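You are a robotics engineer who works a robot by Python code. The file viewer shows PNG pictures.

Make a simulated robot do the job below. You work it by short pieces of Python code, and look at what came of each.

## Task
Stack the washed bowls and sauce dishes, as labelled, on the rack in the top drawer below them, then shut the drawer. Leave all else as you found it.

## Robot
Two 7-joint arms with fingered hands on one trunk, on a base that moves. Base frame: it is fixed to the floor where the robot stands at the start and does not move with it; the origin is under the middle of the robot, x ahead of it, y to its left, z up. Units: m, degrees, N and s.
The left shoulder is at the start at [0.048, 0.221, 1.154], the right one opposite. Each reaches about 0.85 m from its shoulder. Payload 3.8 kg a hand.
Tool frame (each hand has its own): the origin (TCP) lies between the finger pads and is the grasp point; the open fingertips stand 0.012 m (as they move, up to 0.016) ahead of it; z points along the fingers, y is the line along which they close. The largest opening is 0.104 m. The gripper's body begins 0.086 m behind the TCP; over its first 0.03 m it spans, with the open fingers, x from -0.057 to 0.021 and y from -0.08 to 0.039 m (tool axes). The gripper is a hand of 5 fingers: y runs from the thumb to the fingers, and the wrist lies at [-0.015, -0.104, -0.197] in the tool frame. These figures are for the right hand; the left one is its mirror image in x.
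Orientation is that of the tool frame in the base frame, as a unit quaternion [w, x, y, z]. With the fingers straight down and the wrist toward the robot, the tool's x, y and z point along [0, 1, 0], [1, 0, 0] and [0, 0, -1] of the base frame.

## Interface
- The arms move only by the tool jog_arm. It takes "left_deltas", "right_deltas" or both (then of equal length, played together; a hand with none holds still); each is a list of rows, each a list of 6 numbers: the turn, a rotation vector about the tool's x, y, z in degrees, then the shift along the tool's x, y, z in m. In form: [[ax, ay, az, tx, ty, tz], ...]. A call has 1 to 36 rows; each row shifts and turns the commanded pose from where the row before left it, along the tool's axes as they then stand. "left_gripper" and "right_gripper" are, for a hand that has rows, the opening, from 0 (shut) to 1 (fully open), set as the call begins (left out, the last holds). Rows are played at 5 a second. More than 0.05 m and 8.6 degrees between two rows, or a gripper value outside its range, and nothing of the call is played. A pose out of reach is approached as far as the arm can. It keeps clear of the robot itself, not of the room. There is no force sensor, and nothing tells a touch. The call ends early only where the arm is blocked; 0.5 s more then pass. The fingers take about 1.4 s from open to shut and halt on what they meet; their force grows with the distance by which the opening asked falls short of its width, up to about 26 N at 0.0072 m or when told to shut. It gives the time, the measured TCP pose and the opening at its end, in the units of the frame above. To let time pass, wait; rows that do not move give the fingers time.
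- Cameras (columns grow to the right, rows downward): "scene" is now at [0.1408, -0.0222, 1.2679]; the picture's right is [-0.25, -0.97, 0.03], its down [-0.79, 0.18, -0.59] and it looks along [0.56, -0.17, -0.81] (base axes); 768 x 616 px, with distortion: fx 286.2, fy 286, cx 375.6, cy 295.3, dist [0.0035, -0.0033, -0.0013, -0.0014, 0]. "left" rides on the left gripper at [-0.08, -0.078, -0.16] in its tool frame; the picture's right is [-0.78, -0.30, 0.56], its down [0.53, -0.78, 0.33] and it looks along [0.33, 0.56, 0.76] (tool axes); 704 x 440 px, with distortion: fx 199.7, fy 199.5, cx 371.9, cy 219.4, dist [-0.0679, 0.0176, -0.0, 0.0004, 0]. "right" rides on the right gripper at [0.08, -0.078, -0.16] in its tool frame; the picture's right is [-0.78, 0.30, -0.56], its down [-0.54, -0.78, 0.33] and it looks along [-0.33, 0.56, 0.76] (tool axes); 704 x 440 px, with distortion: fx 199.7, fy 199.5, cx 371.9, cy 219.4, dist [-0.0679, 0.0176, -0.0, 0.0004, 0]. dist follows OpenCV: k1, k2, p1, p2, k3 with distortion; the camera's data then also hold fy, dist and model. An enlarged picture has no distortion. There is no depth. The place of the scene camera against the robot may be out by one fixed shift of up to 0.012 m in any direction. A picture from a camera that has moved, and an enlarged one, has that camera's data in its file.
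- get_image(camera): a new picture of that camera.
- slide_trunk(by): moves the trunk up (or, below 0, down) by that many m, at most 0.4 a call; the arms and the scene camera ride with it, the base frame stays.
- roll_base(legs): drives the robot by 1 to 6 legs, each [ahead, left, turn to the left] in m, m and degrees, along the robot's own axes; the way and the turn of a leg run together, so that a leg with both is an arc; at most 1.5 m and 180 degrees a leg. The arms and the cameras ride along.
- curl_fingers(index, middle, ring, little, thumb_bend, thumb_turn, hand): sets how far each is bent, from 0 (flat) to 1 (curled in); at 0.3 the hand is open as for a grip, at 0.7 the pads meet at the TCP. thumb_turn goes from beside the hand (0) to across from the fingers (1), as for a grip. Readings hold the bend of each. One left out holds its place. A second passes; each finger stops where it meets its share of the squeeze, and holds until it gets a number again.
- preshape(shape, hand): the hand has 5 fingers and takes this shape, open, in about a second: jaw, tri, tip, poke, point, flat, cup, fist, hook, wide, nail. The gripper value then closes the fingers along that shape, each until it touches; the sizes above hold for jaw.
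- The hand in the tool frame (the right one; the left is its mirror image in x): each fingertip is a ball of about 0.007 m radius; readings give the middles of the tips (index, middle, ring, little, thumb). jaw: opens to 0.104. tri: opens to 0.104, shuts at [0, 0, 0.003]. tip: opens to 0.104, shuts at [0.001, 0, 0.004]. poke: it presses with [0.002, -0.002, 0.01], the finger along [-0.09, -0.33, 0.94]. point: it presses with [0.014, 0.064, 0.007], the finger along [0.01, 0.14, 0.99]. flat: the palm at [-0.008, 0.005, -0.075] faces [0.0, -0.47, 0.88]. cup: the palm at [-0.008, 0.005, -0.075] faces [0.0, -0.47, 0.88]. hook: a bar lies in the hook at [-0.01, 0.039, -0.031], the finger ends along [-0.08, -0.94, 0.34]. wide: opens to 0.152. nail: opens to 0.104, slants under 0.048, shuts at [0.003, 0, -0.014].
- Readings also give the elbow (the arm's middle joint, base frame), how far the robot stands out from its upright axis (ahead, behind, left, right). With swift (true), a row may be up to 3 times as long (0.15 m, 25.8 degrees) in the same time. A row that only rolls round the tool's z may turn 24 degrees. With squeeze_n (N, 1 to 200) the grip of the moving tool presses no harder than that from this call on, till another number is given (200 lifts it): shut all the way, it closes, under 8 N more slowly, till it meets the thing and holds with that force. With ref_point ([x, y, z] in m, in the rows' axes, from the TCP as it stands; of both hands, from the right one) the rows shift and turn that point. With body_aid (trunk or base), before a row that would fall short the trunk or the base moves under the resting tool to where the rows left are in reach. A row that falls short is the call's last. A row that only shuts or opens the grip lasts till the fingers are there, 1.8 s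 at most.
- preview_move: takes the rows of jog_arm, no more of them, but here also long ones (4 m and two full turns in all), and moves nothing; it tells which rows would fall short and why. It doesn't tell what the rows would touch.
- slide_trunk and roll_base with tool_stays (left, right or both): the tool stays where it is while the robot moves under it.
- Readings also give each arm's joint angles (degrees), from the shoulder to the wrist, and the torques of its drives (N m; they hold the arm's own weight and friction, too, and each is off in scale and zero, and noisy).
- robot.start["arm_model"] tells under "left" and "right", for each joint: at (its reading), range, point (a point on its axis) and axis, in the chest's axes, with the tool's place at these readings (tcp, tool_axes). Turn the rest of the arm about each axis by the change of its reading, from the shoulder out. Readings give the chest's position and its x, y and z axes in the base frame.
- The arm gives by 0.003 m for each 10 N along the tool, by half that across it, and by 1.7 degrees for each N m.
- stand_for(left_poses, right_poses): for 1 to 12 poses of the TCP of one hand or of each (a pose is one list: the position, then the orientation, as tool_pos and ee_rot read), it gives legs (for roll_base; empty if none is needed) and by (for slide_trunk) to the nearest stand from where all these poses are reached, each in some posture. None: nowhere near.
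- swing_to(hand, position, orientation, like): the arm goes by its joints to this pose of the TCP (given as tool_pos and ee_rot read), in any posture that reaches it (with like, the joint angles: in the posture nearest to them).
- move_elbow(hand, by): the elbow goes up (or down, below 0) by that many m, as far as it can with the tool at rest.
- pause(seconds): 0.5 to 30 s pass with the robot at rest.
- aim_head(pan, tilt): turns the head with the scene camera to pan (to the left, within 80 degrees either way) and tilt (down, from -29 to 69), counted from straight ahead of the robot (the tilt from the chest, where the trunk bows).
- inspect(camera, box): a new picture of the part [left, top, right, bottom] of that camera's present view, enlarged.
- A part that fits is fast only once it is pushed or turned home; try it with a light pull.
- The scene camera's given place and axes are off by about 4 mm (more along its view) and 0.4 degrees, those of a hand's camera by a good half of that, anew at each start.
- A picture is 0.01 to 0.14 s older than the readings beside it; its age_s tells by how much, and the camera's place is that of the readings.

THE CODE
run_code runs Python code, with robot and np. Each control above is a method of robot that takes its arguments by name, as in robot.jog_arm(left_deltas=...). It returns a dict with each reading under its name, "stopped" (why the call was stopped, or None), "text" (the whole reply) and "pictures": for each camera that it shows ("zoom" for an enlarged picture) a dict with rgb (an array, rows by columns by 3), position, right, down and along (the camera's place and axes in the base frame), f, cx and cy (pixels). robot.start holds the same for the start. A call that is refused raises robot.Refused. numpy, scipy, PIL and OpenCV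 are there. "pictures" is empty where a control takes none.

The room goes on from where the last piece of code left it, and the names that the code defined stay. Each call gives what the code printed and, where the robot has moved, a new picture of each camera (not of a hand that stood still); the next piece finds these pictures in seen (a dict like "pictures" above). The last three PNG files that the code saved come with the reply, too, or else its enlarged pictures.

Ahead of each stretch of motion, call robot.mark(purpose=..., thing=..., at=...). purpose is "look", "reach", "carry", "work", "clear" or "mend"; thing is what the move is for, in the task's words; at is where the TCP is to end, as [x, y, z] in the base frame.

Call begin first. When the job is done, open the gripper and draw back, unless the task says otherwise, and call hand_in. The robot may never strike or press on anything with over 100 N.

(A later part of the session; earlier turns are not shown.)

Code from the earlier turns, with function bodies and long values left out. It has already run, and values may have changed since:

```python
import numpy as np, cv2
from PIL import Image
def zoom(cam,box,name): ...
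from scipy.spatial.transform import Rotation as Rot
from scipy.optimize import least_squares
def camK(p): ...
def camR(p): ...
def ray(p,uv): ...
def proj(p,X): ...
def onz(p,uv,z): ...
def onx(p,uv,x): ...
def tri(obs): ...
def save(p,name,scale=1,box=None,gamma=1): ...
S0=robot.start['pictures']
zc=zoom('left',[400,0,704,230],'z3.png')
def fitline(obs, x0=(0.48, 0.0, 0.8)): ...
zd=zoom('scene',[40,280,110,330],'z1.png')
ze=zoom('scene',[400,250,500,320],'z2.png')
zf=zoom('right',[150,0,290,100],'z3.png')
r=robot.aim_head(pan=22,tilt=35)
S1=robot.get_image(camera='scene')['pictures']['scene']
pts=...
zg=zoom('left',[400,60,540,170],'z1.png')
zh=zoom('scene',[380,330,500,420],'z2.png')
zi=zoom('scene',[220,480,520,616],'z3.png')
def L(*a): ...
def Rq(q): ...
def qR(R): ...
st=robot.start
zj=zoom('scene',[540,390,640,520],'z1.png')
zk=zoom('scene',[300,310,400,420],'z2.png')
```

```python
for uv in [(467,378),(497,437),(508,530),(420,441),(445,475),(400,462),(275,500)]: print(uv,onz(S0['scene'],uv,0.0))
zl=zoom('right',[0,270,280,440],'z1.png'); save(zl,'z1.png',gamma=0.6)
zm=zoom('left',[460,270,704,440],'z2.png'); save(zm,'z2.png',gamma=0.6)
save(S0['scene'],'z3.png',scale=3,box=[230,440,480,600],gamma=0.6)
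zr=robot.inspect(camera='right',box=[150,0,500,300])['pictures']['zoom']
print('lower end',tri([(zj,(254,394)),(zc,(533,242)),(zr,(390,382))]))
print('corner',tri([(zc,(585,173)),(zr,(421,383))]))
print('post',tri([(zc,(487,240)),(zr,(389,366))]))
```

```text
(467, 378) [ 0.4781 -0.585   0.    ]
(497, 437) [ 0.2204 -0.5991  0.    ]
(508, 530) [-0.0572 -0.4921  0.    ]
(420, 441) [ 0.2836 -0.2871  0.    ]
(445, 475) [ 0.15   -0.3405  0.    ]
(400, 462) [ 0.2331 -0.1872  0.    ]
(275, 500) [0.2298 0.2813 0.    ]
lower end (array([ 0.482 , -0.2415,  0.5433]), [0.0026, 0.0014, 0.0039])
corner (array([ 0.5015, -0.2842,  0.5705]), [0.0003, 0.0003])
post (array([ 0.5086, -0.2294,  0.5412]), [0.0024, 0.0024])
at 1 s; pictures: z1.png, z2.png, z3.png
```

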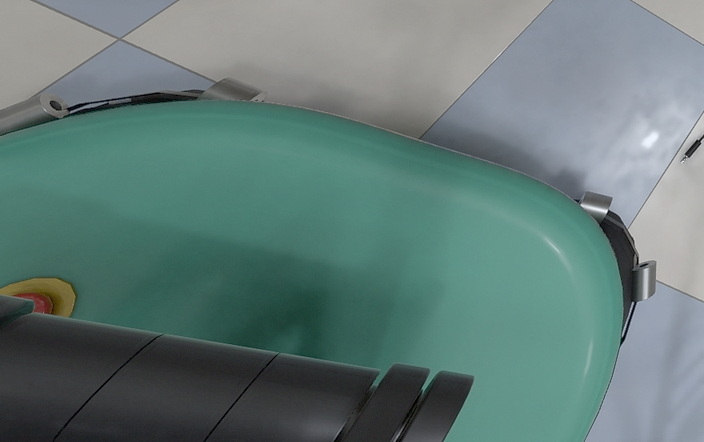

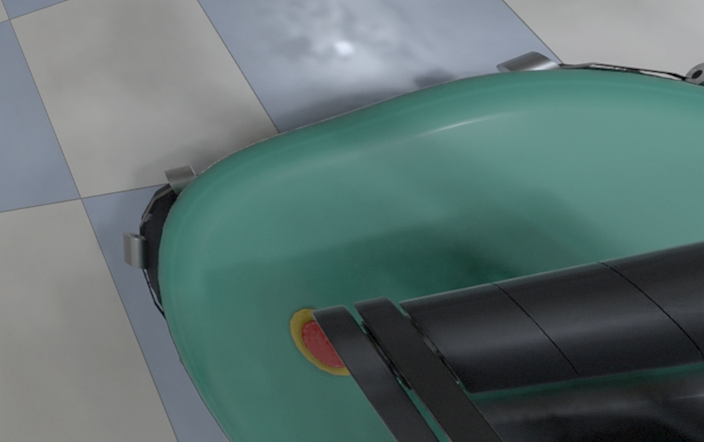

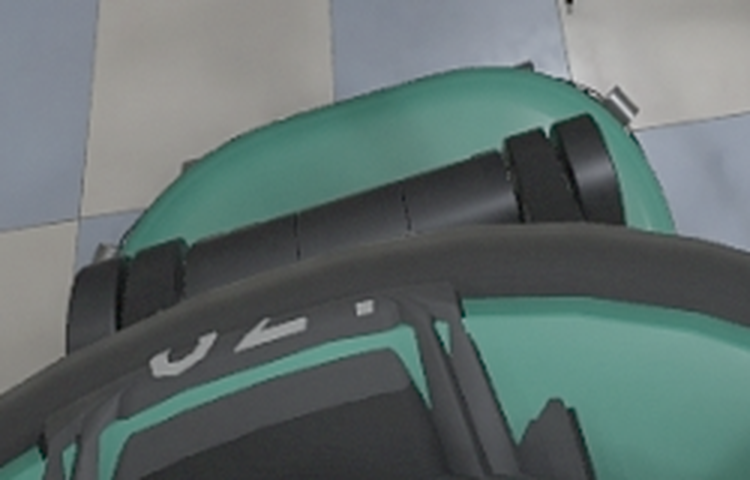

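```python
print('kneeR',tri([(S0['scene'],(427.3,477.7)),(zl,(473,377))]))
print('kneeL',tri([(S0['scene'],(256.7,529.3)),(zm,(314,312))]))
AM=robot.start['arm_model']
def fk(h,q,chest=None,full=False):
    m=AM[h]; R=np.eye(3); t=np.zeros(3); P=[]
    for i in range(7):
        p=np.array(m['point'][i]); a=np.array(m['axis'][i]); a=a/np.linalg.norm(a)
        P.append(R@p+t)
        Ri=Rot.from_rotvec(a*np.radians(q[i]-m['at'][i])).as_matrix()
        t=R@(p-Ri@p)+t; R=R@Ri
    pos=R@np.array(m['tcp'])+t; Rt=R@np.array(m['tool_axes']).T
    P=np.array(P)
    if chest is not None:
        cp,cR=chest; pos=cR@pos+cp; Rt=cR@Rt; P=P@cR.T+cp
    return (pos,Rt,P) if full else (pos,Rt)
def chest_of(r): return np.array(r['chest position']),np.array(r['chest axes']).T
def ik(h,pos,R,chest,q0,w=0.002):
    rg=np.array(AM[h]['range']); q0=np.clip(np.array(q0,float),rg[:,0]+1.1,rg[:,1]-1.1)
    def f(q):
        p,Rt=fk(h,q,chest)
        return np.r_[(p-pos)*10,Rot.from_matrix(Rt.T@R).as_rotvec(),w*np.radians(q-q0)]
    s=least_squares(f,q0,bounds=(rg[:,0]+1,rg[:,1]-1))
    return s.x,np.linalg.norm(s.fun[:3])/10,np.degrees(np.linalg.norm(s.fun[3:6]))
cur=r
print(fk('left',cur['left_joint angles'],chest_of(cur),True))
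TH=np.arctan(0.1167)
N=np.array([np.cos(TH),-np.sin(TH),0]); Wd=np.array([np.sin(TH),np.cos(TH),0]); UP=np.array([0,0,1.])
RC=np.c_[N,Wd,UP]   # counter axes: in, left, up
def C2B(u,v,z): return N*u+Wd*v+UP*z
def B2C(p): return np.array(p)@RC
def mkR(z,y):
    z=np.array(z,float);z/=np.linalg.norm(z);y=np.array(y,float);y-=z*(z@y);y/=np.linalg.norm(y);return np.c_[np.cross(y,z),y,z]
a=np.radians(20)
Rh=mkR(N*np.cos(a)+UP*np.sin(a),-UP)
print('face u',B2C([0.535,0,0])[0],'bar front u',B2C([0.512,0,0])[0],'edge',B2C([0.499,0,0])[0])
for v in [0.15,0.25]:
  for u in [0.53,0.4,0.3,0.22]:
    for q0 in ([0,15,0,100,0,-20,-160],[0,15,0,100,60,-10,130]):
        print(v,u,ik('left',C2B(u,v,0.82),Rh,chest_of(cur),q0))
```

```text
kneeR (array([ 0.1581, -0.1515,  0.4823]), [0.0259, 0.0259])
kneeL (array([0.1727, 0.1442, 0.6074]), [0.0318, 0.0318])
(array([0.3849, 0.194 , 0.8553]), array([[ 0.0002,  1.    ,  0.0011],
       [ 1.    , -0.0002,  0.0013],
       [ 0.0013,  0.0011, -1.    ]]), array([[0.0482, 0.1527, 1.1555],
       [0.0482, 0.2217, 1.1555],
       [0.031 , 0.2473, 1.0736],
       [0.0194, 0.3039, 0.8753],
       [0.1161, 0.2753, 0.9169],
       [0.2802, 0.2088, 1.0525],
       [0.3133, 0.2088, 1.0086]]))
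face u 0.5313937403431969 bar front u 0.5085487758050781 edge 0.4956364045444023
0.15 0.53 (array([  -7.624 ,  -10.0016,  -13.5279,  104.2762,  -24.166 ,  -18.7305,
       -168.2871]), np.float64(1.2293950966916167e-07), np.float64(0.00035007660392281584))
0.15 0.53 (array([ -9.754 , -22.    ,  -5.8494, 104.2765,   0.6135, -16.3733,
       155.5539]), np.float64(5.995529763861096e-07), np.float64(0.00196161489444832))
0.15 0.4 (array([ -34.4916,   -9.1706,  -15.4746,  121.8252,  -25.877 ,   -9.244 ,
       -171.    ]), np.float64(2.0669995505964214e-07), np.float64(0.00040344915916420043))
0.15 0.4 (array([-37.4001, -21.2629, -10.6903, 121.823 ,  35.4916, -10.3832,
       119.1829]), np.float64(2.3247364502959983e-07), np.float64(0.0005921370401031829))
0.15 0.3 (array([-36.3684,  31.3256, -36.3324, 128.7723, -85.433 , -39.7272,
       -90.0222]), np.float64(5.867333829478342e-07), np.float64(0.00127242952347565))
0.15 0.3 (array([-53.4219,  -1.4282, -18.0201, 128.7734,  49.5322,   7.5208,
       115.2917]), np.float64(2.1436858460303542e-07), np.float64(0.00034946769571615917))
0.15 0.22 (array([-38.0279,  45.0728, -49.7154, 129.6705, -95.7782, -56.8253,
       -77.612 ]), np.float64(5.101065849175027e-07), np.float64(0.0009228508371171592))
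0.15 0.22 (array([-62.8687,  15.3689, -23.4255, 129.6753,  48.3857,  26.3241,
       122.1482]), np.float64(2.525266112970816e-07), np.float64(0.00012011598961171579))
0.25 0.53 (array([  -5.3766,    8.7772,   -9.6808,  106.7017,   -8.0957,  -19.913 ,
       -164.9941]), np.float64(4.544973000352915e-08), np.float64(8.455919843674814e-05))
0.25 0.53 (array([ -6.1056, -15.6716,   6.2719, 106.7013,  28.7545, -24.4329,
       135.2481]), np.float64(1.7946216573079394e-07), np.float64(0.0005823555574379538))
0.25 0.4 (array([ -32.1422,    8.7146,   -5.2755,  124.4371,   -9.7199,  -11.2626,
       -166.4528]), np.float64(1.4332329004259973e-07), np.float64(0.00010696236656108174))
0.25 0.4 (array([-32.6636,  -8.0926,   1.733 , 124.4351,  43.004 , -16.3894,
       129.3626]), np.float64(1.8680268967397484e-07), np.float64(0.0004543454682639707))
0.25 0.3 (array([-47.8718,  40.6615, -15.666 , 131.5473, -86.0607, -31.1921,
       -74.3273]), np.float64(8.54332653629273e-07), np.float64(0.0018377352568030593))
0.25 0.3 (array([-52.9503, -12.5752,   4.7218, 131.5454,  93.4887, -18.43  ,
        78.2813]), np.float64(7.265572926403424e-07), np.float64(0.00149283258232883))
0.25 0.22 (array([-50.6798,  62.7443, -31.7656, 132.4703, -93.6355, -57.8927,
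       -60.6226]), np.float64(6.230296577545053e-07), np.float64(0.0010249529593147014))
0.25 0.22 (array([-65.    , -22.    ,  11.2144, 131.1451, 115.1906, -35.6226,
        55.3132]), np.float64(0.0018775937692975802), np.float64(1.6158150136265506))
at 1 s; pictures: none, as the robot has not moved
```

```python
robot.mark(purpose='reach',thing='top drawer handle',at=[0.555,0.185,0.83])
cur=robot.preshape(shape='hook',hand='left')
print(cur['left_fingertips'],cur['left_bend'],cur['left_opening'],cur['left_tool_pos'])
Tp=np.array(cur['left_fingertips'])@Rh.T@RC
print('tips rel TCP in counter axes',Tp, 'hook pt',np.array([0.01,0.039,-0.031])@Rh.T@RC)
z1=zoom('scene',[300,290,400,410],'z1.png'); save(z1,'z1.png',gamma=0.6)
z2=zoom('left',[270,150,470,330],'z2.png'); save(z2,'z2.png',gamma=0.6)
```

```text
[[-0.0083, 0.0346, -0.0162], [0.0097, 0.0383, -0.0103], [0.0289, 0.0343, -0.0126], [0.0488, 0.0253, -0.0276], [-0.0488, 0.0503, -0.0435]] [0.58, 0.51, 0.54, 0.62, 0.35, 0.14] 0.0398 [0.385, 0.1929, 0.8529]
tips rel TCP in counter axes [[-0.0034  0.0083 -0.0381]
 [ 0.0034 -0.0097 -0.0395]
 [-0.0001 -0.0289 -0.0365]
 [-0.0173 -0.0488 -0.0332]
 [-0.0237  0.0488 -0.0621]] hook pt [-0.0158 -0.01   -0.0473]
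at 3 s; pictures: scene, left, z1.png, z2.png
```

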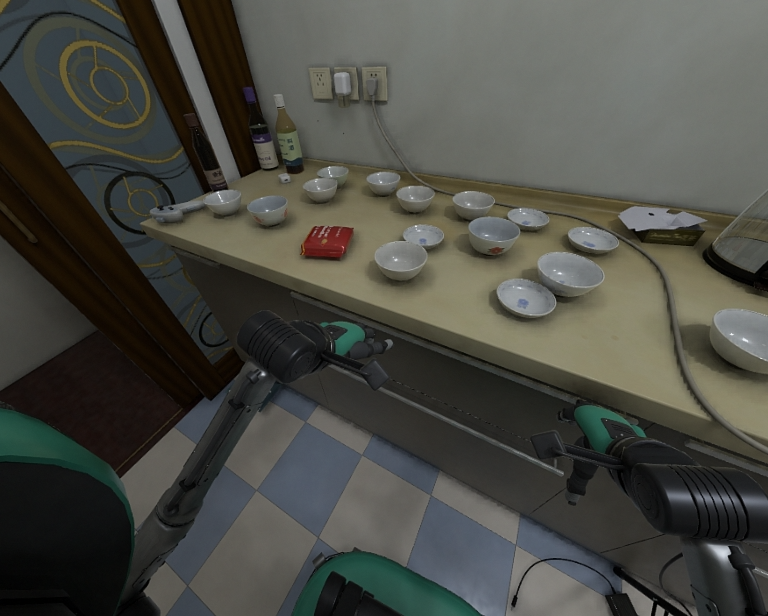

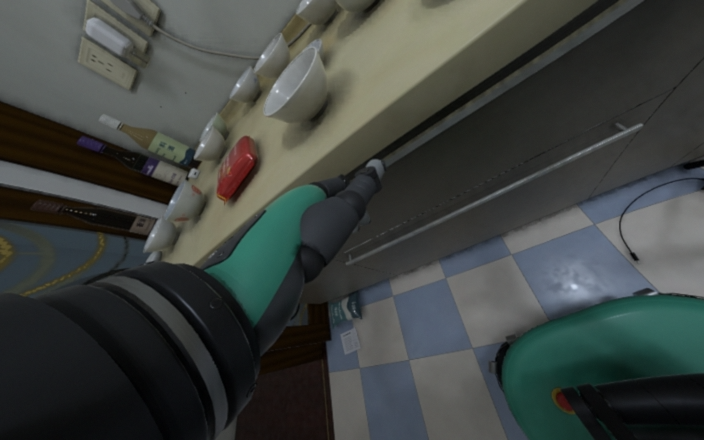

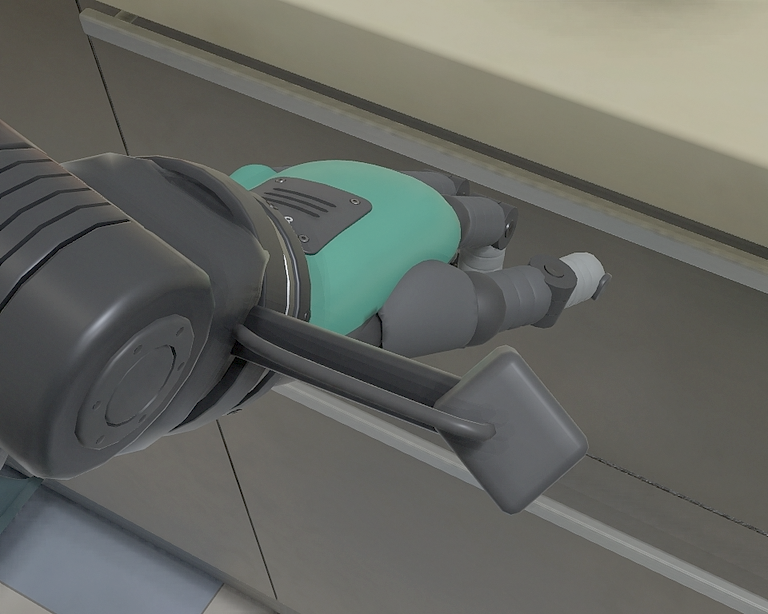

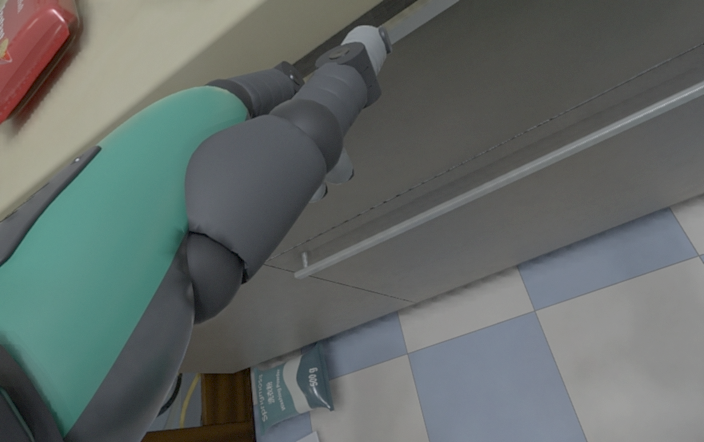

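```python
a1=zoom('right',[300,220,400,290],'z1.png'); save(a1,'z1.png',gamma=0.6)
a2=zoom('left',[585,80,685,150],'z2.png'); save(a2,'z2.png',gamma=0.6)
a3=zoom('scene',[520,430,600,494],'z3.png'); save(a3,'z3.png',gamma=0.6)
```

```text
at 3 s; pictures: z1.png, z2.png, z3.png
```

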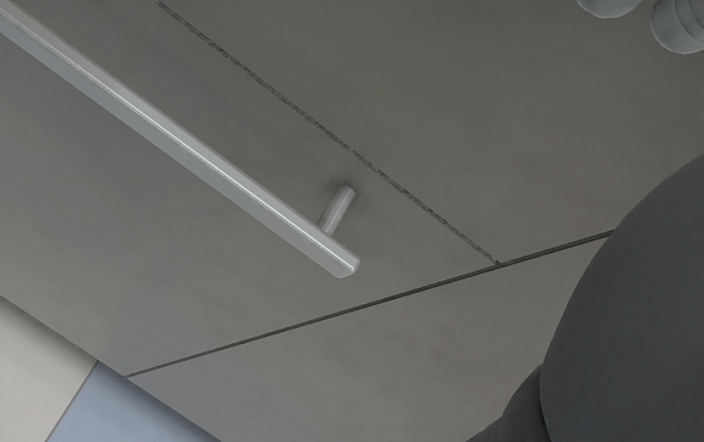

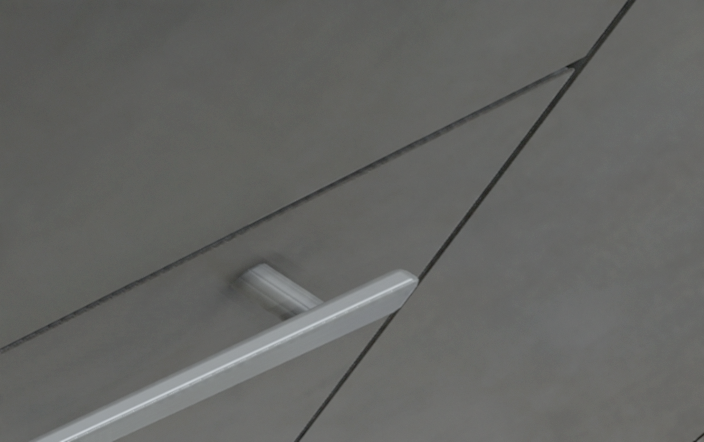

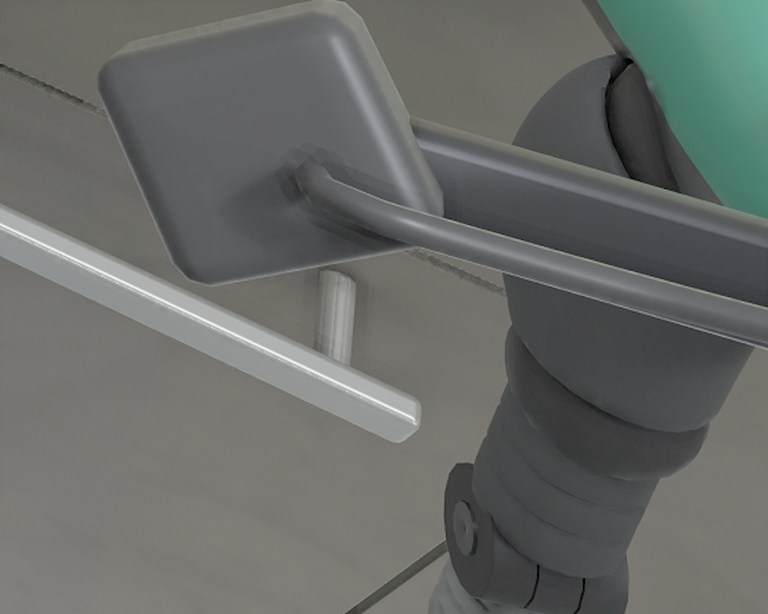

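```python
for n,o in {'post base top':[(a1,(348,187)),(a2,(261,264)),(a3,(339,272))],
 'corner':[(a1,(498,264)),(a2,(581,63))],
 'end rear top':[(a1,(360,258)),(a2,(402,269)),(a3,(420,400))],
 'end front top':[(a1,(355,270)),(a2,(417,279)),(a3,(419,424))],
 'end front bot':[(a1,(340,279)),(a2,(394,311)),(a3,(398,442))]}.items():
    X,e=tri(o);print(n,B2C(X),e)
```

```text
post base top [ 0.5308 -0.1664  0.548 ] [0.0016, 0.0001, 0.0017]
corner [ 0.5344 -0.2279  0.5669] [0.0009, 0.0009]
end rear top [ 0.512  -0.186   0.5436] [0.0023, 0.0005, 0.0019]
end front top [ 0.5076 -0.1869  0.5419] [0.0024, 0.0003, 0.0023]
end front bot [ 0.5079 -0.188   0.5274] [0.002, 0.0002, 0.0021]
at 3 s; pictures: none, as the robot has not moved
```

```python
from scipy.spatial.transform import Slerp
from scipy.interpolate import PchipInterpolator
def pose(r,h): return np.array(r[h+'_tool_pos'],float),Rq(r[h+'_ee_rot'])
def rows_of(P):
    out=[]
    for (p0,R0),(p1,R1) in zip(P[:-1],P[1:]):
        out.append([float(x) for x in np.r_[np.degrees(Rot.from_matrix(R0.T@R1).as_rotvec()),R0.T@(p1-p0)]])
    return out
def dense(W,n=40):
    D=[W[0]]
    for (p0,R0),(p1,R1) in zip(W[:-1],W[1:]):
        rv=Rot.from_matrix(R0.T@R1).as_rotvec()
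        for s in np.linspace(0,1,n+1)[1:]:
            D.append((p0+(p1-p0)*s,R0@Rot.from_rotvec(rv*s).as_matrix()))
    return D
def resample(D,step=0.04,ang=7.5,n=None,ease=True):
    c=[0]
    for (p0,R0),(p1,R1) in zip(D[:-1],D[1:]):
        c.append(c[-1]+max(np.linalg.norm(p1-p0)/step,np.degrees(Rot.from_matrix(R0.T@R1).magnitude())/ang,1e-6))
    c=np.array(c)
    if n is None: n=max(1,int(np.ceil(c[-1]))+(1 if ease else 0))
    w=np.ones(n)
    if ease and n>=3: w[0]=0.6; w[-1]=0.4
    s=np.r_[0,np.cumsum(w)]/w.sum()*c[-1]; s=np.clip(s,0,c[-1])
    Pp=np.array([d[0] for d in D]); sl=Slerp(c,Rot.from_matrix([d[1] for d in D]))
    return [(np.array([np.interp(x,c,Pp[:,k]) for k in range(3)]),sl(x).as_matrix()) for x in s]
def smooth(D,k=15):
    Pp=np.array([d[0] for d in D]); n=len(Pp); out=[]
    for i in range(n):
        m=min(k,i,n-1-i); out.append((Pp[i-m:i+m+1].mean(0),D[i][1]))
    return out
def Rz(d): return Rot.from_rotvec([0,0,np.radians(d)]).as_matrix()
def Rax(ax,d): return Rot.from_rotvec(np.array(ax,float)/np.linalg.norm(ax)*np.radians(d)).as_matrix()
def show(r,hs=('left','right')):
    print('t',r['time'],'stopped',r['stopped'],'base',r['robot x, y, heading'],'chest',r['chest position'],r['chest axes'][0],'trunk',r['trunk travel left (down, up)'])
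    for h in hs:
        print(h,'uvz',B2C(r[h+'_tool_pos']),r[h+'_ee_rot'],'open',r[h+'_opening'],'q',r[h+'_joint angles'],'tq',r[h+'_joint torques'],'elbow',r[h+'_elbow'])
Rk=Rz(-6)@Rh
print(np.array(cur['left_fingertips'])@Rk.T@RC)
ch=chest_of(cur)
pre=C2B(0.490,0.25,0.812)
q1,e1,e2=ik('left',pre,Rk,ch,[-10,10,-8,110,-15,-18,-158]);print(q1,e1,e2)
q0=np.array(cur['left_joint angles'])
box=np.array([[x,y,z] for x in(-0.057,0.059) for y in(0.0,0.074) for z in(-0.06,-0.003)]+[[-0.08,-0.078,-0.16]])
DL=[]
p_s,R_s=pose(cur,'left'); off=p_s-fk('left',q0,ch)[0]
for s in np.linspace(0,1,81):
    q=q0+(q1-q0)*s; q[0]-=8*np.sin(np.pi*s)
    p,R=fk('left',q,ch); DL.append((p+off*(1-s),R))
    if round(s*80)%8==0:
        X=(box@R.T+p)@RC; print(round(s,2),B2C(p),'max u',X[:,0].max().round(3),'min z',X[:,2].min().round(3))
DL[0]=(p_s,R_s)
PL=resample(DL,ang=8.2); print(len(PL))
R0r=mkR([0,0,-1],N); Rr=Rax(Wd,-20)@R0r
PR=resample(dense([pose(cur,'right'),(C2B(0.44,-0.24,1.0),Rr)]),n=len(PL)-1)
pull=resample(dense([PL[-1],(C2B(0.524,0.25,0.846),Rk),(C2B(0.27,0.25,0.846),Rk)]),step=0.05,ease=False)
pv=robot.preview_move(left_deltas=rows_of(PL+pull[1:])); print(pv['text'])
pv=robot.preview_move(right_deltas=rows_of(PR)); print(pv['text'])
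```

```text
[[-0.0025  0.0086 -0.0381]
 [ 0.0024 -0.01   -0.0395]
 [-0.0031 -0.0287 -0.0365]
 [-0.0223 -0.0467 -0.0332]
 [-0.0184  0.051  -0.0621]]
[ -11.5494   21.5816  -12.5554  111.3766   -7.1873  -15.4098 -156.1942] 3.841440410605595e-08 0.00014064796585655113
0.0 [0.3598 0.2373 0.8553] max u 0.44 min z 0.858
0.1 [0.3636 0.2485 0.8269] max u 0.445 min z 0.819
0.2 [0.3682 0.2601 0.8012] max u 0.458 min z 0.78
0.3 [0.3752 0.2709 0.7801] max u 0.467 min z 0.743
0.4 [0.3859 0.2799 0.7653] max u 0.472 min z 0.712
0.5 [0.4007 0.2858 0.7579] max u 0.476 min z 0.689
0.6 [0.419  0.2876 0.7581] max u 0.479 min z 0.675
0.7 [0.4394 0.2849 0.7655] max u 0.482 min z 0.674
0.8 [0.4595 0.2774 0.7787] max u 0.488 min z 0.683
0.9 [0.4771 0.2655 0.7953] max u 0.496 min z 0.697
1.0 [0.49  0.25  0.812] max u 0.518 min z 0.722
26
every row is in reach
left fingertips at the last pose, as now bent (base frame): [[0.295, 0.226, 0.809], [0.299, 0.206, 0.808], [0.29, 0.189, 0.81], [0.27, 0.174, 0.814], [0.285, 0.27, 0.785]]
right hand would fall short: row 9, 10, 11, 12, 13, 14, 15, 16, 17, 18, 19, 20, 21, 23, 25 (row 9: joint 4 at its end (1 is at the shoulder); short by 0.004 m and 0.0 degrees; the last pose is in reach with the trunk moved by 0.1 m; with body_aid the robot looks for a place from which the rows are in reach)
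right fingertips at the last pose, as now bent (base frame): [[0.465, -0.289, 1.018], [0.464, -0.306, 1.017], [0.461, -0.323, 1.021], [0.451, -0.337, 1.038], [0.355, -0.283, 0.979]]
at 3 s; pictures: scene
```

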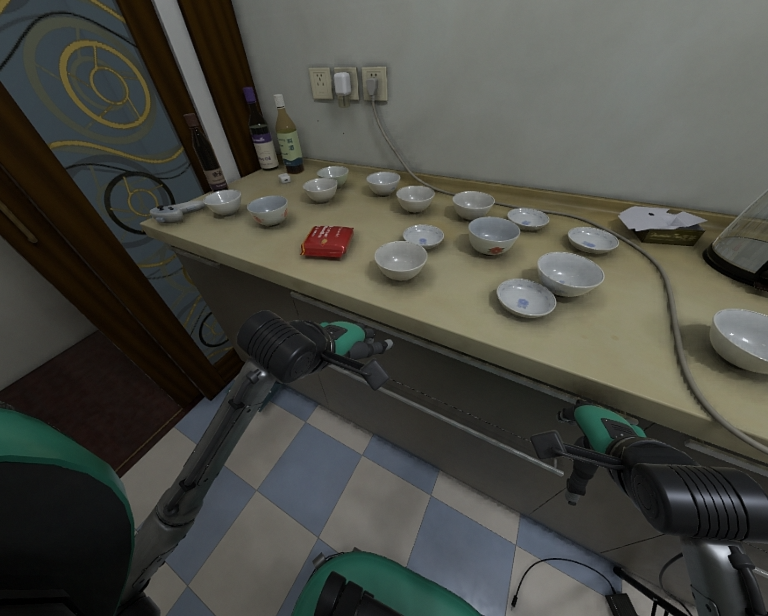

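```python
Rr=Rax(Wd,-8)@R0r
PR=resample(smooth(dense([pose(cur,'right'),(C2B(0.405,-0.16,0.86),R0r),(C2B(0.42,-0.20,0.94),R0r),(C2B(0.50,-0.22,1.0),Rr)])),n=len(PL)-1)
pv=robot.preview_move(right_deltas=rows_of(PR),left_deltas=rows_of(PL)); print(pv['text'])
if pv['text'].count('fall short')==0:
    robot.mark(purpose='reach',thing='top drawer handle',at=[float(x) for x in pre])
    cur=robot.jog_arm(left_deltas=rows_of(PL),right_deltas=rows_of(PR))
    show(cur); print(qR(Rk))
```

```text
right hand would fall short: row 9, 11 (row 9: joint 4 at its end (1 is at the shoulder); short by 0.012 m and 0.0 degrees; another posture of the arm reaches the last pose; with body_aid the robot looks for a place from which the rows are in reach)
left fingertips at the last pose, as now bent (base frame): [[0.513, 0.2, 0.775], [0.517, 0.181, 0.774], [0.508, 0.164, 0.776], [0.488, 0.149, 0.78], [0.503, 0.245, 0.751]]
right fingertips at the last pose, as now bent (base frame): [[0.529, -0.277, 1.006], [0.528, -0.294, 1.005], [0.525, -0.311, 1.009], [0.519, -0.325, 1.027], [0.413, -0.27, 0.991]]
at 3 s; pictures: scene
```

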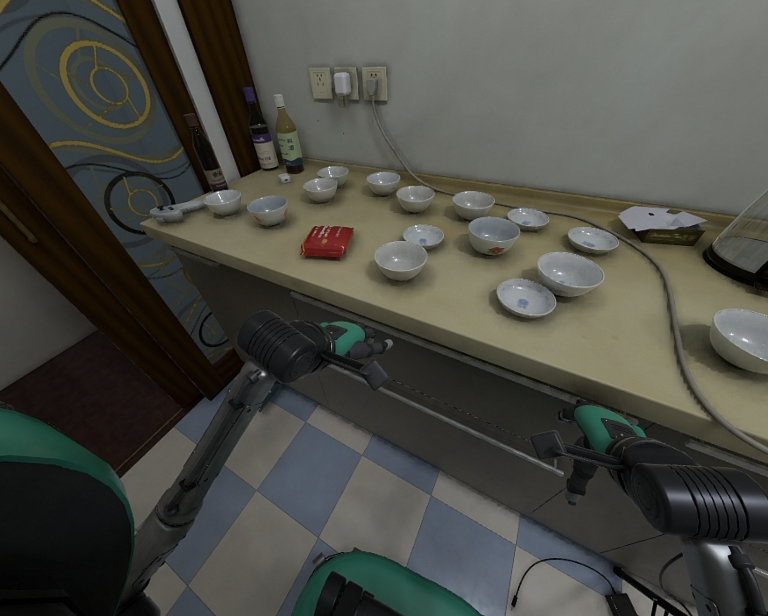

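```python
PR=resample(smooth(dense([pose(cur,'right'),(C2B(0.413,-0.10,0.90),R0r),(C2B(0.425,-0.11,0.94),R0r),(C2B(0.51,-0.20,1.0),Rr)]),k=10),n=len(PL)-1)
pv=robot.preview_move(right_deltas=rows_of(PR),left_deltas=rows_of(PL)); print(pv['text'])
if pv['text'].count('fall short')==0:
    robot.mark(purpose='reach',thing='top drawer handle',at=[float(x) for x in pre])
    cur=robot.jog_arm(left_deltas=rows_of(PL),right_deltas=rows_of(PR))
    show(cur); print(qR(Rk))
```

```text
every row is in reach
left fingertips at the last pose, as now bent (base frame): [[0.513, 0.2, 0.775], [0.517, 0.181, 0.774], [0.508, 0.164, 0.776], [0.488, 0.149, 0.78], [0.503, 0.245, 0.751]]
right fingertips at the last pose, as now bent (base frame): [[0.541, -0.259, 1.006], [0.54, -0.276, 1.005], [0.538, -0.292, 1.009], [0.531, -0.307, 1.027], [0.425, -0.251, 0.991]]
t 8.5 stopped None base [0.0015, -0.0038, -0.2] chest [0.0088, 0.0007, 1.1607] [0.9911, 0.0, -0.1331] trunk [-0.232, 0.225]
left uvz [0.4894 0.2509 0.8135] [-0.512, 0.358, -0.448, 0.64] open 0.0399 q [13.7, 54.8, -51.7, 111.9, -48.6, -35.4, -81.7] tq [7.05, 4.73, 5.61, 4.41, -0.57, -0.24, 0.0] elbow [0.0852, 0.4446, 0.9705]
right uvz [ 0.51   -0.1999  1.0001] [0.049, 0.745, 0.664, 0.044] open 0.1038 q [29.5, 17.3, 1.8, 132.1, 12.7, -109.0, 14.1] tq [9.6, 3.16, 2.66, 4.34, -0.27, 0.75, 0.0] elbow [0.1777, -0.3078, 0.9071]
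[-0.5118545964168855, 0.3584044468783919, -0.4478126626112303, 0.6395427615021076]
at 9 s; pictures: scene, right, left
```

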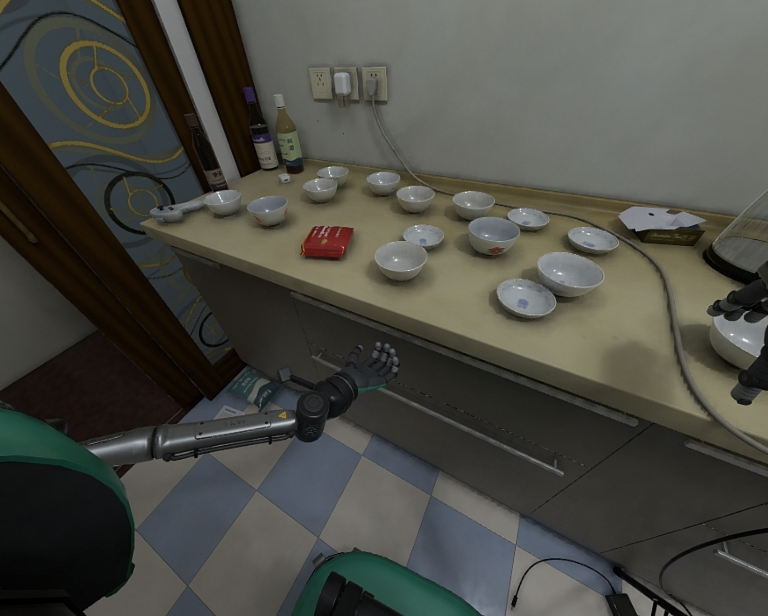

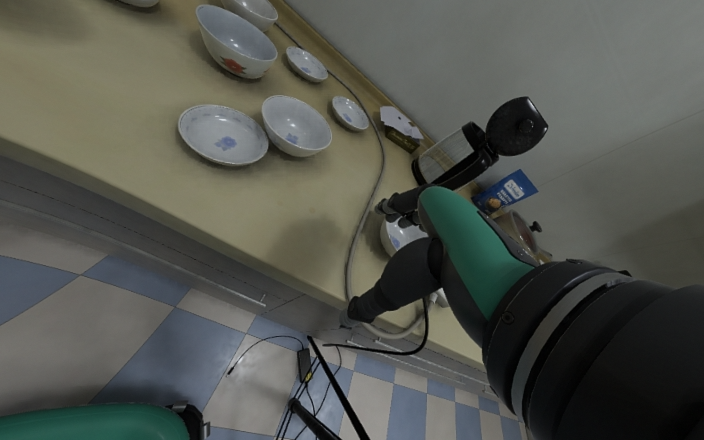

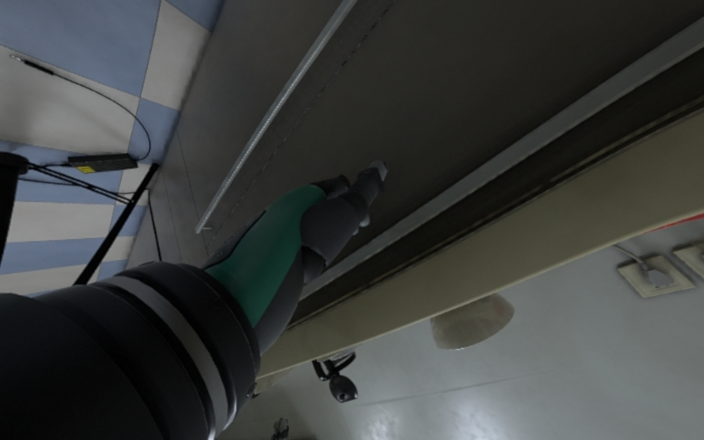

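```python
S2=dict(seen)
b1=zoom('left',[340,110,540,280],'z1.png'); save(b1,'z1.png',gamma=0.6)
b2=zoom('scene',[340,315,420,395],'z2.png'); save(b2,'z2.png',gamma=0.6)
def tips(r,h):
    p,R=pose(r,h); return np.array(r[h+'_fingertips'])@R.T+p
print(tips(cur,'left')@RC)
print(proj(b1,tips(cur,'left')),proj(b2,tips(cur,'left')))
def overlay(p,lines,name,gamma=0.6,pts=None):
    im=(255*(p['rgb']/255.)**gamma).astype(np.uint8).copy()
    for Ls in lines:
        uv=proj(p,Ls)
        for q in uv:
            if abs(q).max()<3000: cv2.circle(im,(int(round(q[0])),int(round(q[1]))),1,(255,0,0),-1)
    if pts is not None:
        for q in proj(p,pts).reshape(-1,2): cv2.circle(im,(int(round(q[0])),int(round(q[1]))),2,(0,255,0),-1)
    Image.fromarray(im).save(name)
vv=np.arange(0.1,0.45,0.005)
lines=[[C2B(u,v,z) for v in vv] for u,z in [(0.515,0.8089),(0.5085,0.808),(0.5085,0.7958),(0.496,0.8395)]]
overlay(b1,lines,'z1.png',pts=tips(cur,'left'));overlay(b2,lines,'z2.png',pts=tips(cur,'left'))
```

```text
[[0.4856 0.2592 0.777 ]
 [0.4899 0.2397 0.7753]
 [0.4821 0.2225 0.7789]
 [0.4637 0.2063 0.7835]
 [0.4731 0.3018 0.7549]]
[[151.8973 288.9414]
 [122.5012 310.17  ]
 [ 86.8529 340.1492]
 [ 34.7663 375.3496]
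 [190.5074 169.1639]] [[378.5889 227.9098]
 [445.3457 244.665 ]
 [487.2423 278.5783]
 [511.1091 339.0599]
 [237.3481 253.673 ]]
at 9 s; pictures: z1.png, z2.png
```

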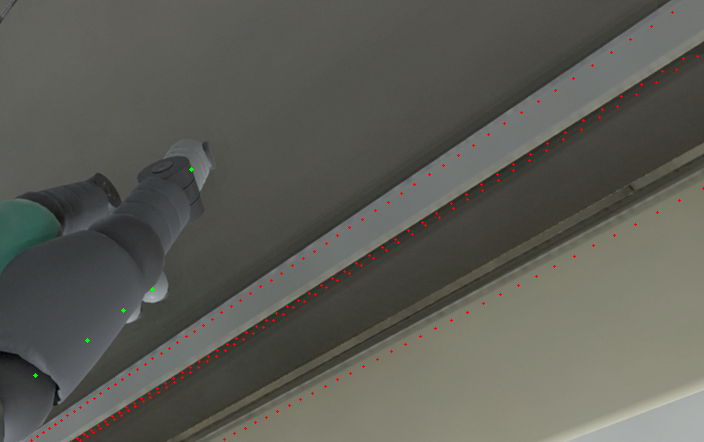

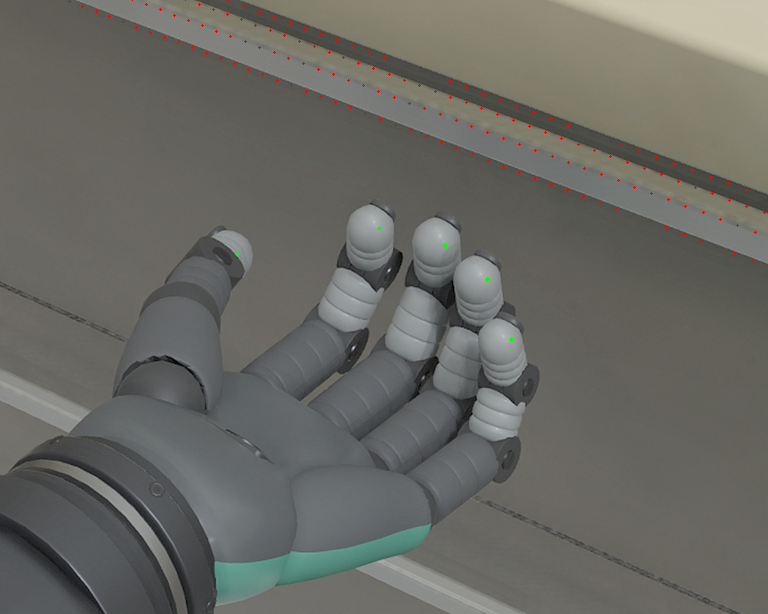

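```python
print('front bot',fitline(L((zg,(15,440),(688,0)),(zf,(192,0),(667,440)),(zh,(0,22),(768,313)),(b1,(30,435),(670,0)))))
Rk=Rz(-5)@Rh
W=[pose(cur,'left'),(C2B(0.512,0.25,0.810),Rk),(C2B(0.524,0.25,0.810),Rk),(C2B(0.528,0.25,0.813),Rk),(C2B(0.528,0.25,0.822),Rk),(C2B(0.528,0.25,0.832),Rk),(C2B(0.528,0.25,0.841),Rk)]
robot.mark(purpose='reach',thing='top drawer handle',at=[float(x) for x in W[-1][0]])
cur=robot.jog_arm(left_deltas=rows_of(W))
show(cur,['left']); print(tips(cur,'left')@RC, cur['left_bend'])
b1=zoom('left',[280,110,500,300],'z1.png'); save(b1,'z1.png',gamma=0.6)
b2=zoom('scene',[340,305,420,385],'z2.png'); save(b2,'z2.png',gamma=0.6)
```

```text
front bot (array([0.5152, 0.1148, 0.7927]), array([ 0.0006,  0.0004, -0.    ,  0.0003, -0.0002, -0.0007,  0.0001,
       -0.0004]))
t 10.2 stopped None base [0.0016, -0.0038, -0.2] chest [0.0091, -0.0004, 1.1591] [0.991, -0.0001, -0.1336] trunk [-0.232, 0.225]
left uvz [0.5289 0.2501 0.8389] [-0.521, 0.36, -0.443, 0.634] open 0.0399 q [21.4, 52.6, -52.8, 110.5, -38.0, -36.2, -89.9] tq [8.06, 4.35, 6.05, 5.32, -0.88, -0.04, 0.02] elbow [0.1102, 0.4398, 0.9671]
[[0.5251 0.2584 0.8024]
 [0.5299 0.2391 0.8006]
 [0.5243 0.2224 0.8025]
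 [0.5044 0.205  0.8086]
 [0.5117 0.3008 0.7804]] [0.59, 0.53, 0.56, 0.68, 0.75, 0.14]
at 10 s; pictures: scene, left, z1.png, z2.png
```

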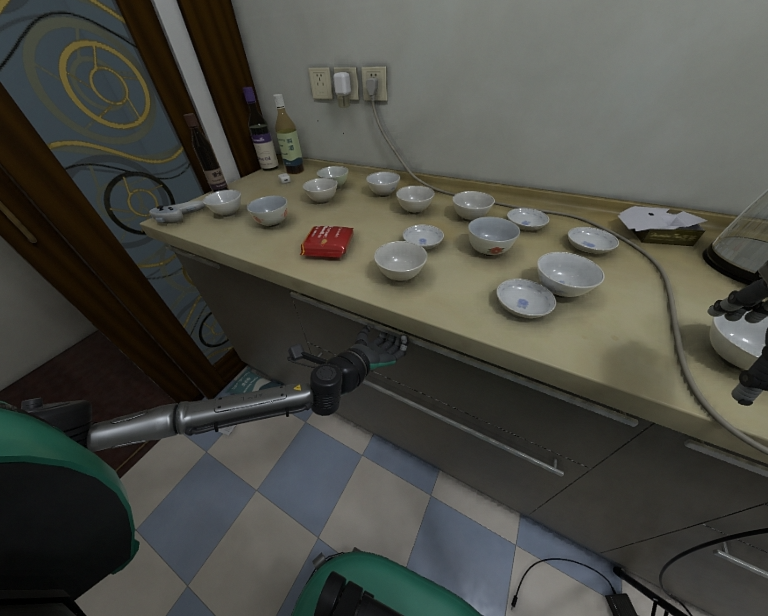

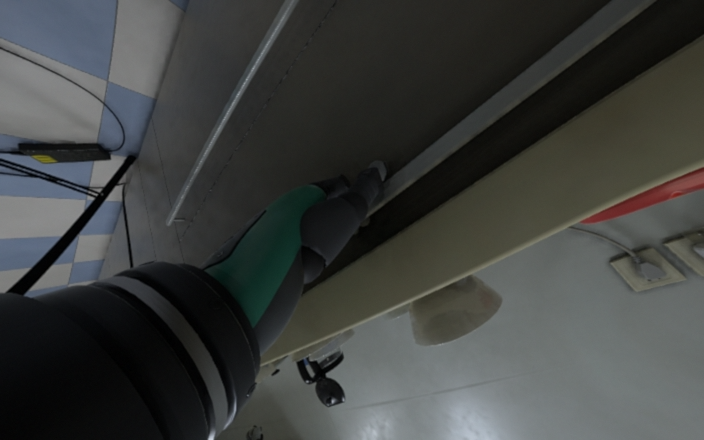

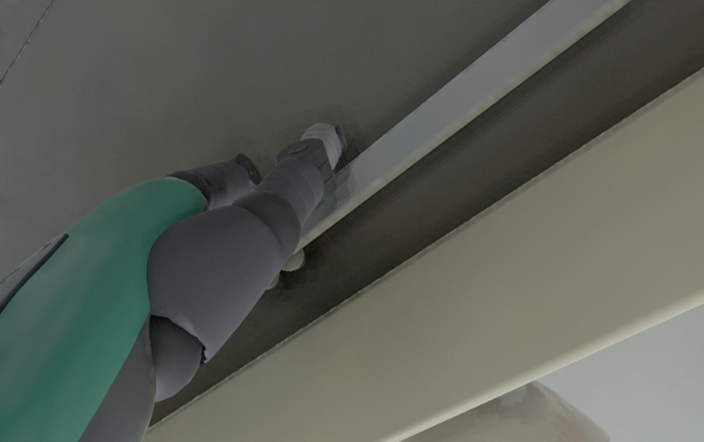

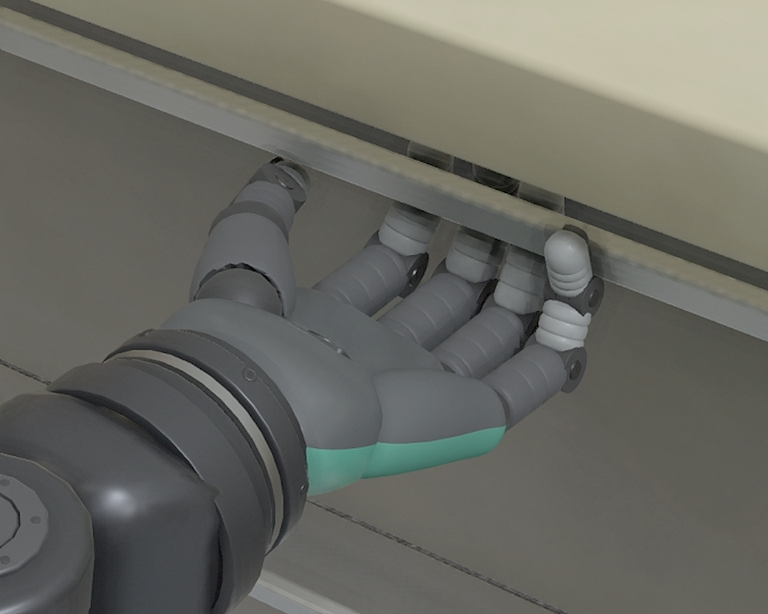

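```python
def line_steps(p0,R,d,steps):
    P=[(p0,R)]
    for s in steps: P.append((P[-1][0]+d*s,R))
    return P
p0,Rm=pose(cur,'left')
steps=[0.005,0.008,0.012,0.016,0.02]+[0.025]*7+[0.016,0.008]
P=line_steps(p0,Rm,-N,steps)
pv=robot.preview_move(left_deltas=rows_of(P)); print(pv['text'])
robot.mark(purpose='work',thing='top drawer',at=[float(x) for x in P[-1][0]])
cur=robot.jog_arm(left_deltas=rows_of(P))
show(cur,['left']); print(tips(cur,'left')@RC, cur['left_bend'])
robot.mark(purpose='look',thing='rack in the top drawer',at=[float(x) for x in P[-1][0]])
cur=robot.aim_head(pan=4,tilt=52)
```

```text
every row is in reach
left fingertips at the last pose, as now bent (base frame): [[0.292, 0.226, 0.805], [0.295, 0.207, 0.804], [0.286, 0.19, 0.806], [0.265, 0.175, 0.812], [0.283, 0.27, 0.783]]
t 13.4 stopped None base [0.0015, -0.0038, -0.2] chest [0.0091, -0.0002, 1.1591] [0.991, 0.0, -0.1337] trunk [-0.232, 0.225]
left uvz [0.2676 0.2493 0.8413] [-0.519, 0.36, -0.444, 0.635] open 0.0399 q [-16.6, 79.0, -59.5, 136.8, -79.5, -63.6, -61.4] tq [1.23, 5.83, 1.71, 5.96, -1.59, -1.07, 0.06] elbow [0.0317, 0.5068, 1.0742]
[[0.2644 0.2572 0.8046]
 [0.2685 0.2382 0.803 ]
 [0.2608 0.2206 0.8065]
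 [0.2428 0.2043 0.8111]
 [0.2505 0.3    0.7827]] [0.6, 0.53, 0.58, 0.67, 0.75, 0.14]
at 15 s; pictures: scene, left
```

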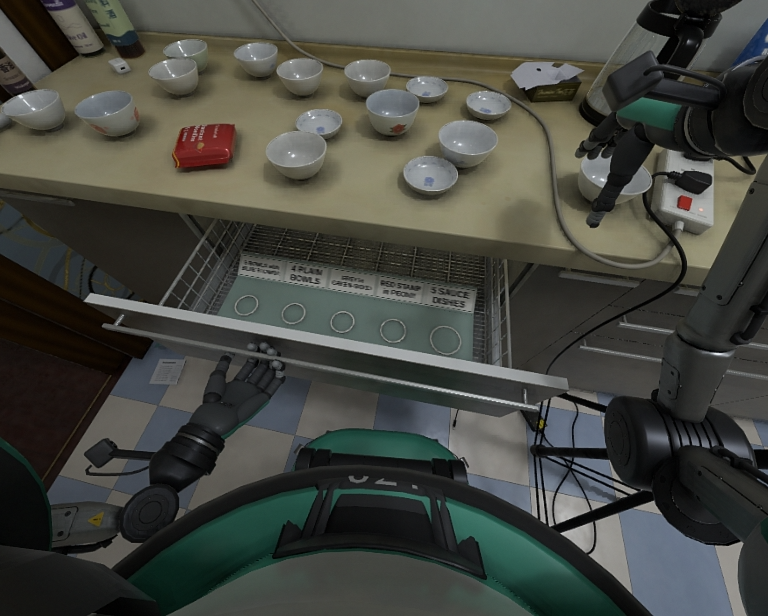

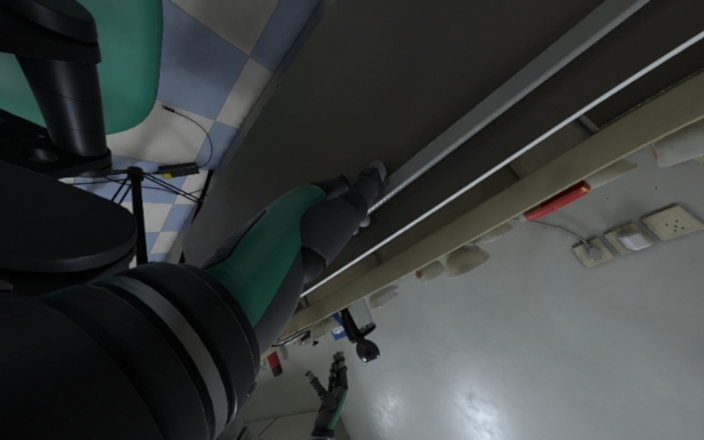

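```python
S3=dict(seen)
c1=zoom('scene',[220,230,370,345],'z1.png'); save(c1,'z1.png',gamma=0.7)
c2=zoom('scene',[350,245,500,365],'z2.png'); save(c2,'z2.png',gamma=0.7)
c3=zoom('right',[0,120,330,330],'z3.png'); save(c3,'z3.png',gamma=0.7)
```

```text
at 15 s; pictures: z1.png, z2.png, z3.png
```

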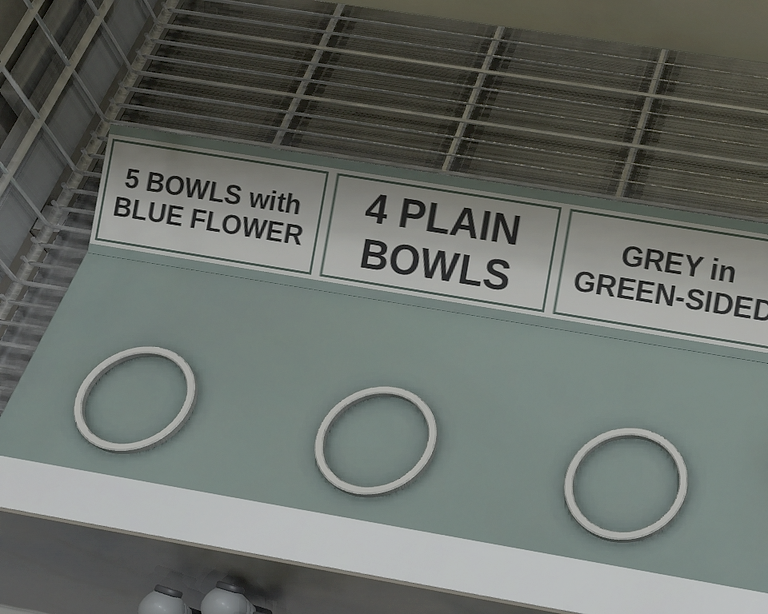

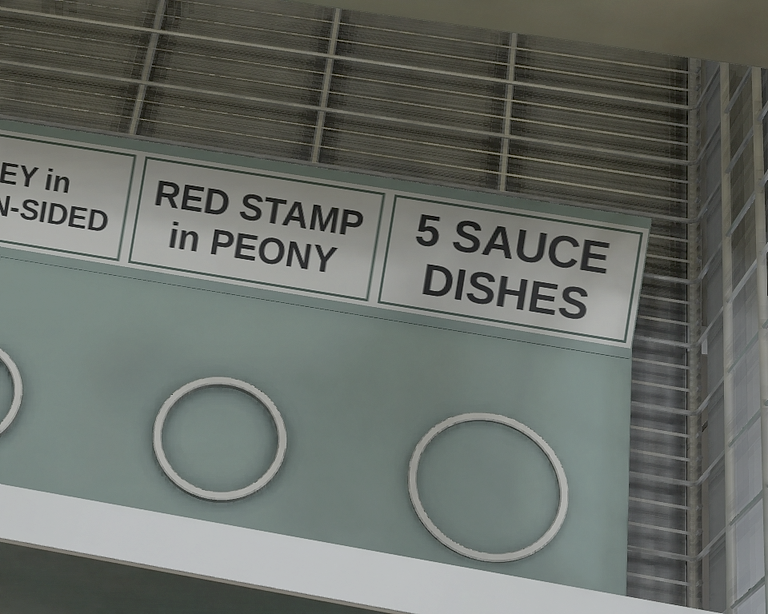

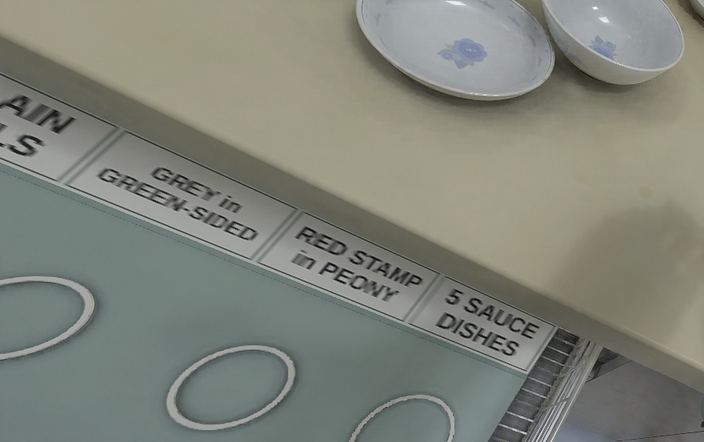

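```python
import time
for n,o in {'ring4':[(c2,(220,438)),(c3,(231,388))],'lab45 bot':[(c2,(375,304)),(c3,(404,323))],'lab45 top':[(c2,(390,191)),(c3,(441,275))],'lab5 botright':[(c2,(631,348)),(c3,(528,373))],'lab34 bot':[(c2,(125,265)),(c3,(255,261))]}.items():
    X,e=tri(o);print(n,B2C(X),e)
def P7(p,R): return [float(x) for x in p]+qR(R)
for pit in [0,20,40]:
  for u in [0.7,0.8,0.9,1.0,1.1]:
    R=Rax([0,1,0],-pit)@mkR([0,0,-1],[1,0,0])
    try:
        s=robot.stand_for(right_poses=[P7([u,-0.22,0.935],R)]); print(pit,u,s['text'].replace('\n',' | '))
    except Exception as e: print(pit,u,e)
```

```text
ring4 [0.4231 0.037  0.5945] [0.002, 0.002]
lab45 bot [ 0.5129 -0.0289  0.594 ] [0.0005, 0.0005]
lab45 top [ 0.5621 -0.0283  0.6248] [0.0018, 0.0018]
lab5 botright [ 0.5143 -0.161   0.5882] [0.0008, 0.0008]
lab34 bot [0.5156 0.1032 0.5877] [0.0009, 0.0009]
0 0.7 legs: [[0.075, 0.0, 0.0]] | by: 0.0
0 0.8 legs: [[0.0, -0.075, 0.0], [0.0, 0.0, 60.0]] | by: 0.0
0 0.9 legs: [[0.0, -0.075, 0.0], [0.0, 0.0, 60.0]] | by: -0.1
0 1.0 legs: None | by: None
0 1.1 legs: None | by: None
20 0.7 legs: [] | by: 0.0
20 0.8 legs: [[0.0, 0.0, 15.0]] | by: -0.1
20 0.9 legs: [[0.0, -0.075, 0.0], [0.0, 0.0, 60.0]] | by: -0.1
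20 1.0 legs: None | by: None
20 1.1 legs: None | by: None
40 0.7 legs: [] | by: 0.0
40 0.8 legs: [[0.075, 0.0, 0.0]] | by: 0.0
40 0.9 legs: [[0.0, 0.0, 15.0]] | by: -0.2
40 1.0 legs: [[0.0, -0.075, 0.0], [0.0, 0.0, 60.0]] | by: -0.1
40 1.1 legs: None | by: None
at 15 s; pictures: scene
```

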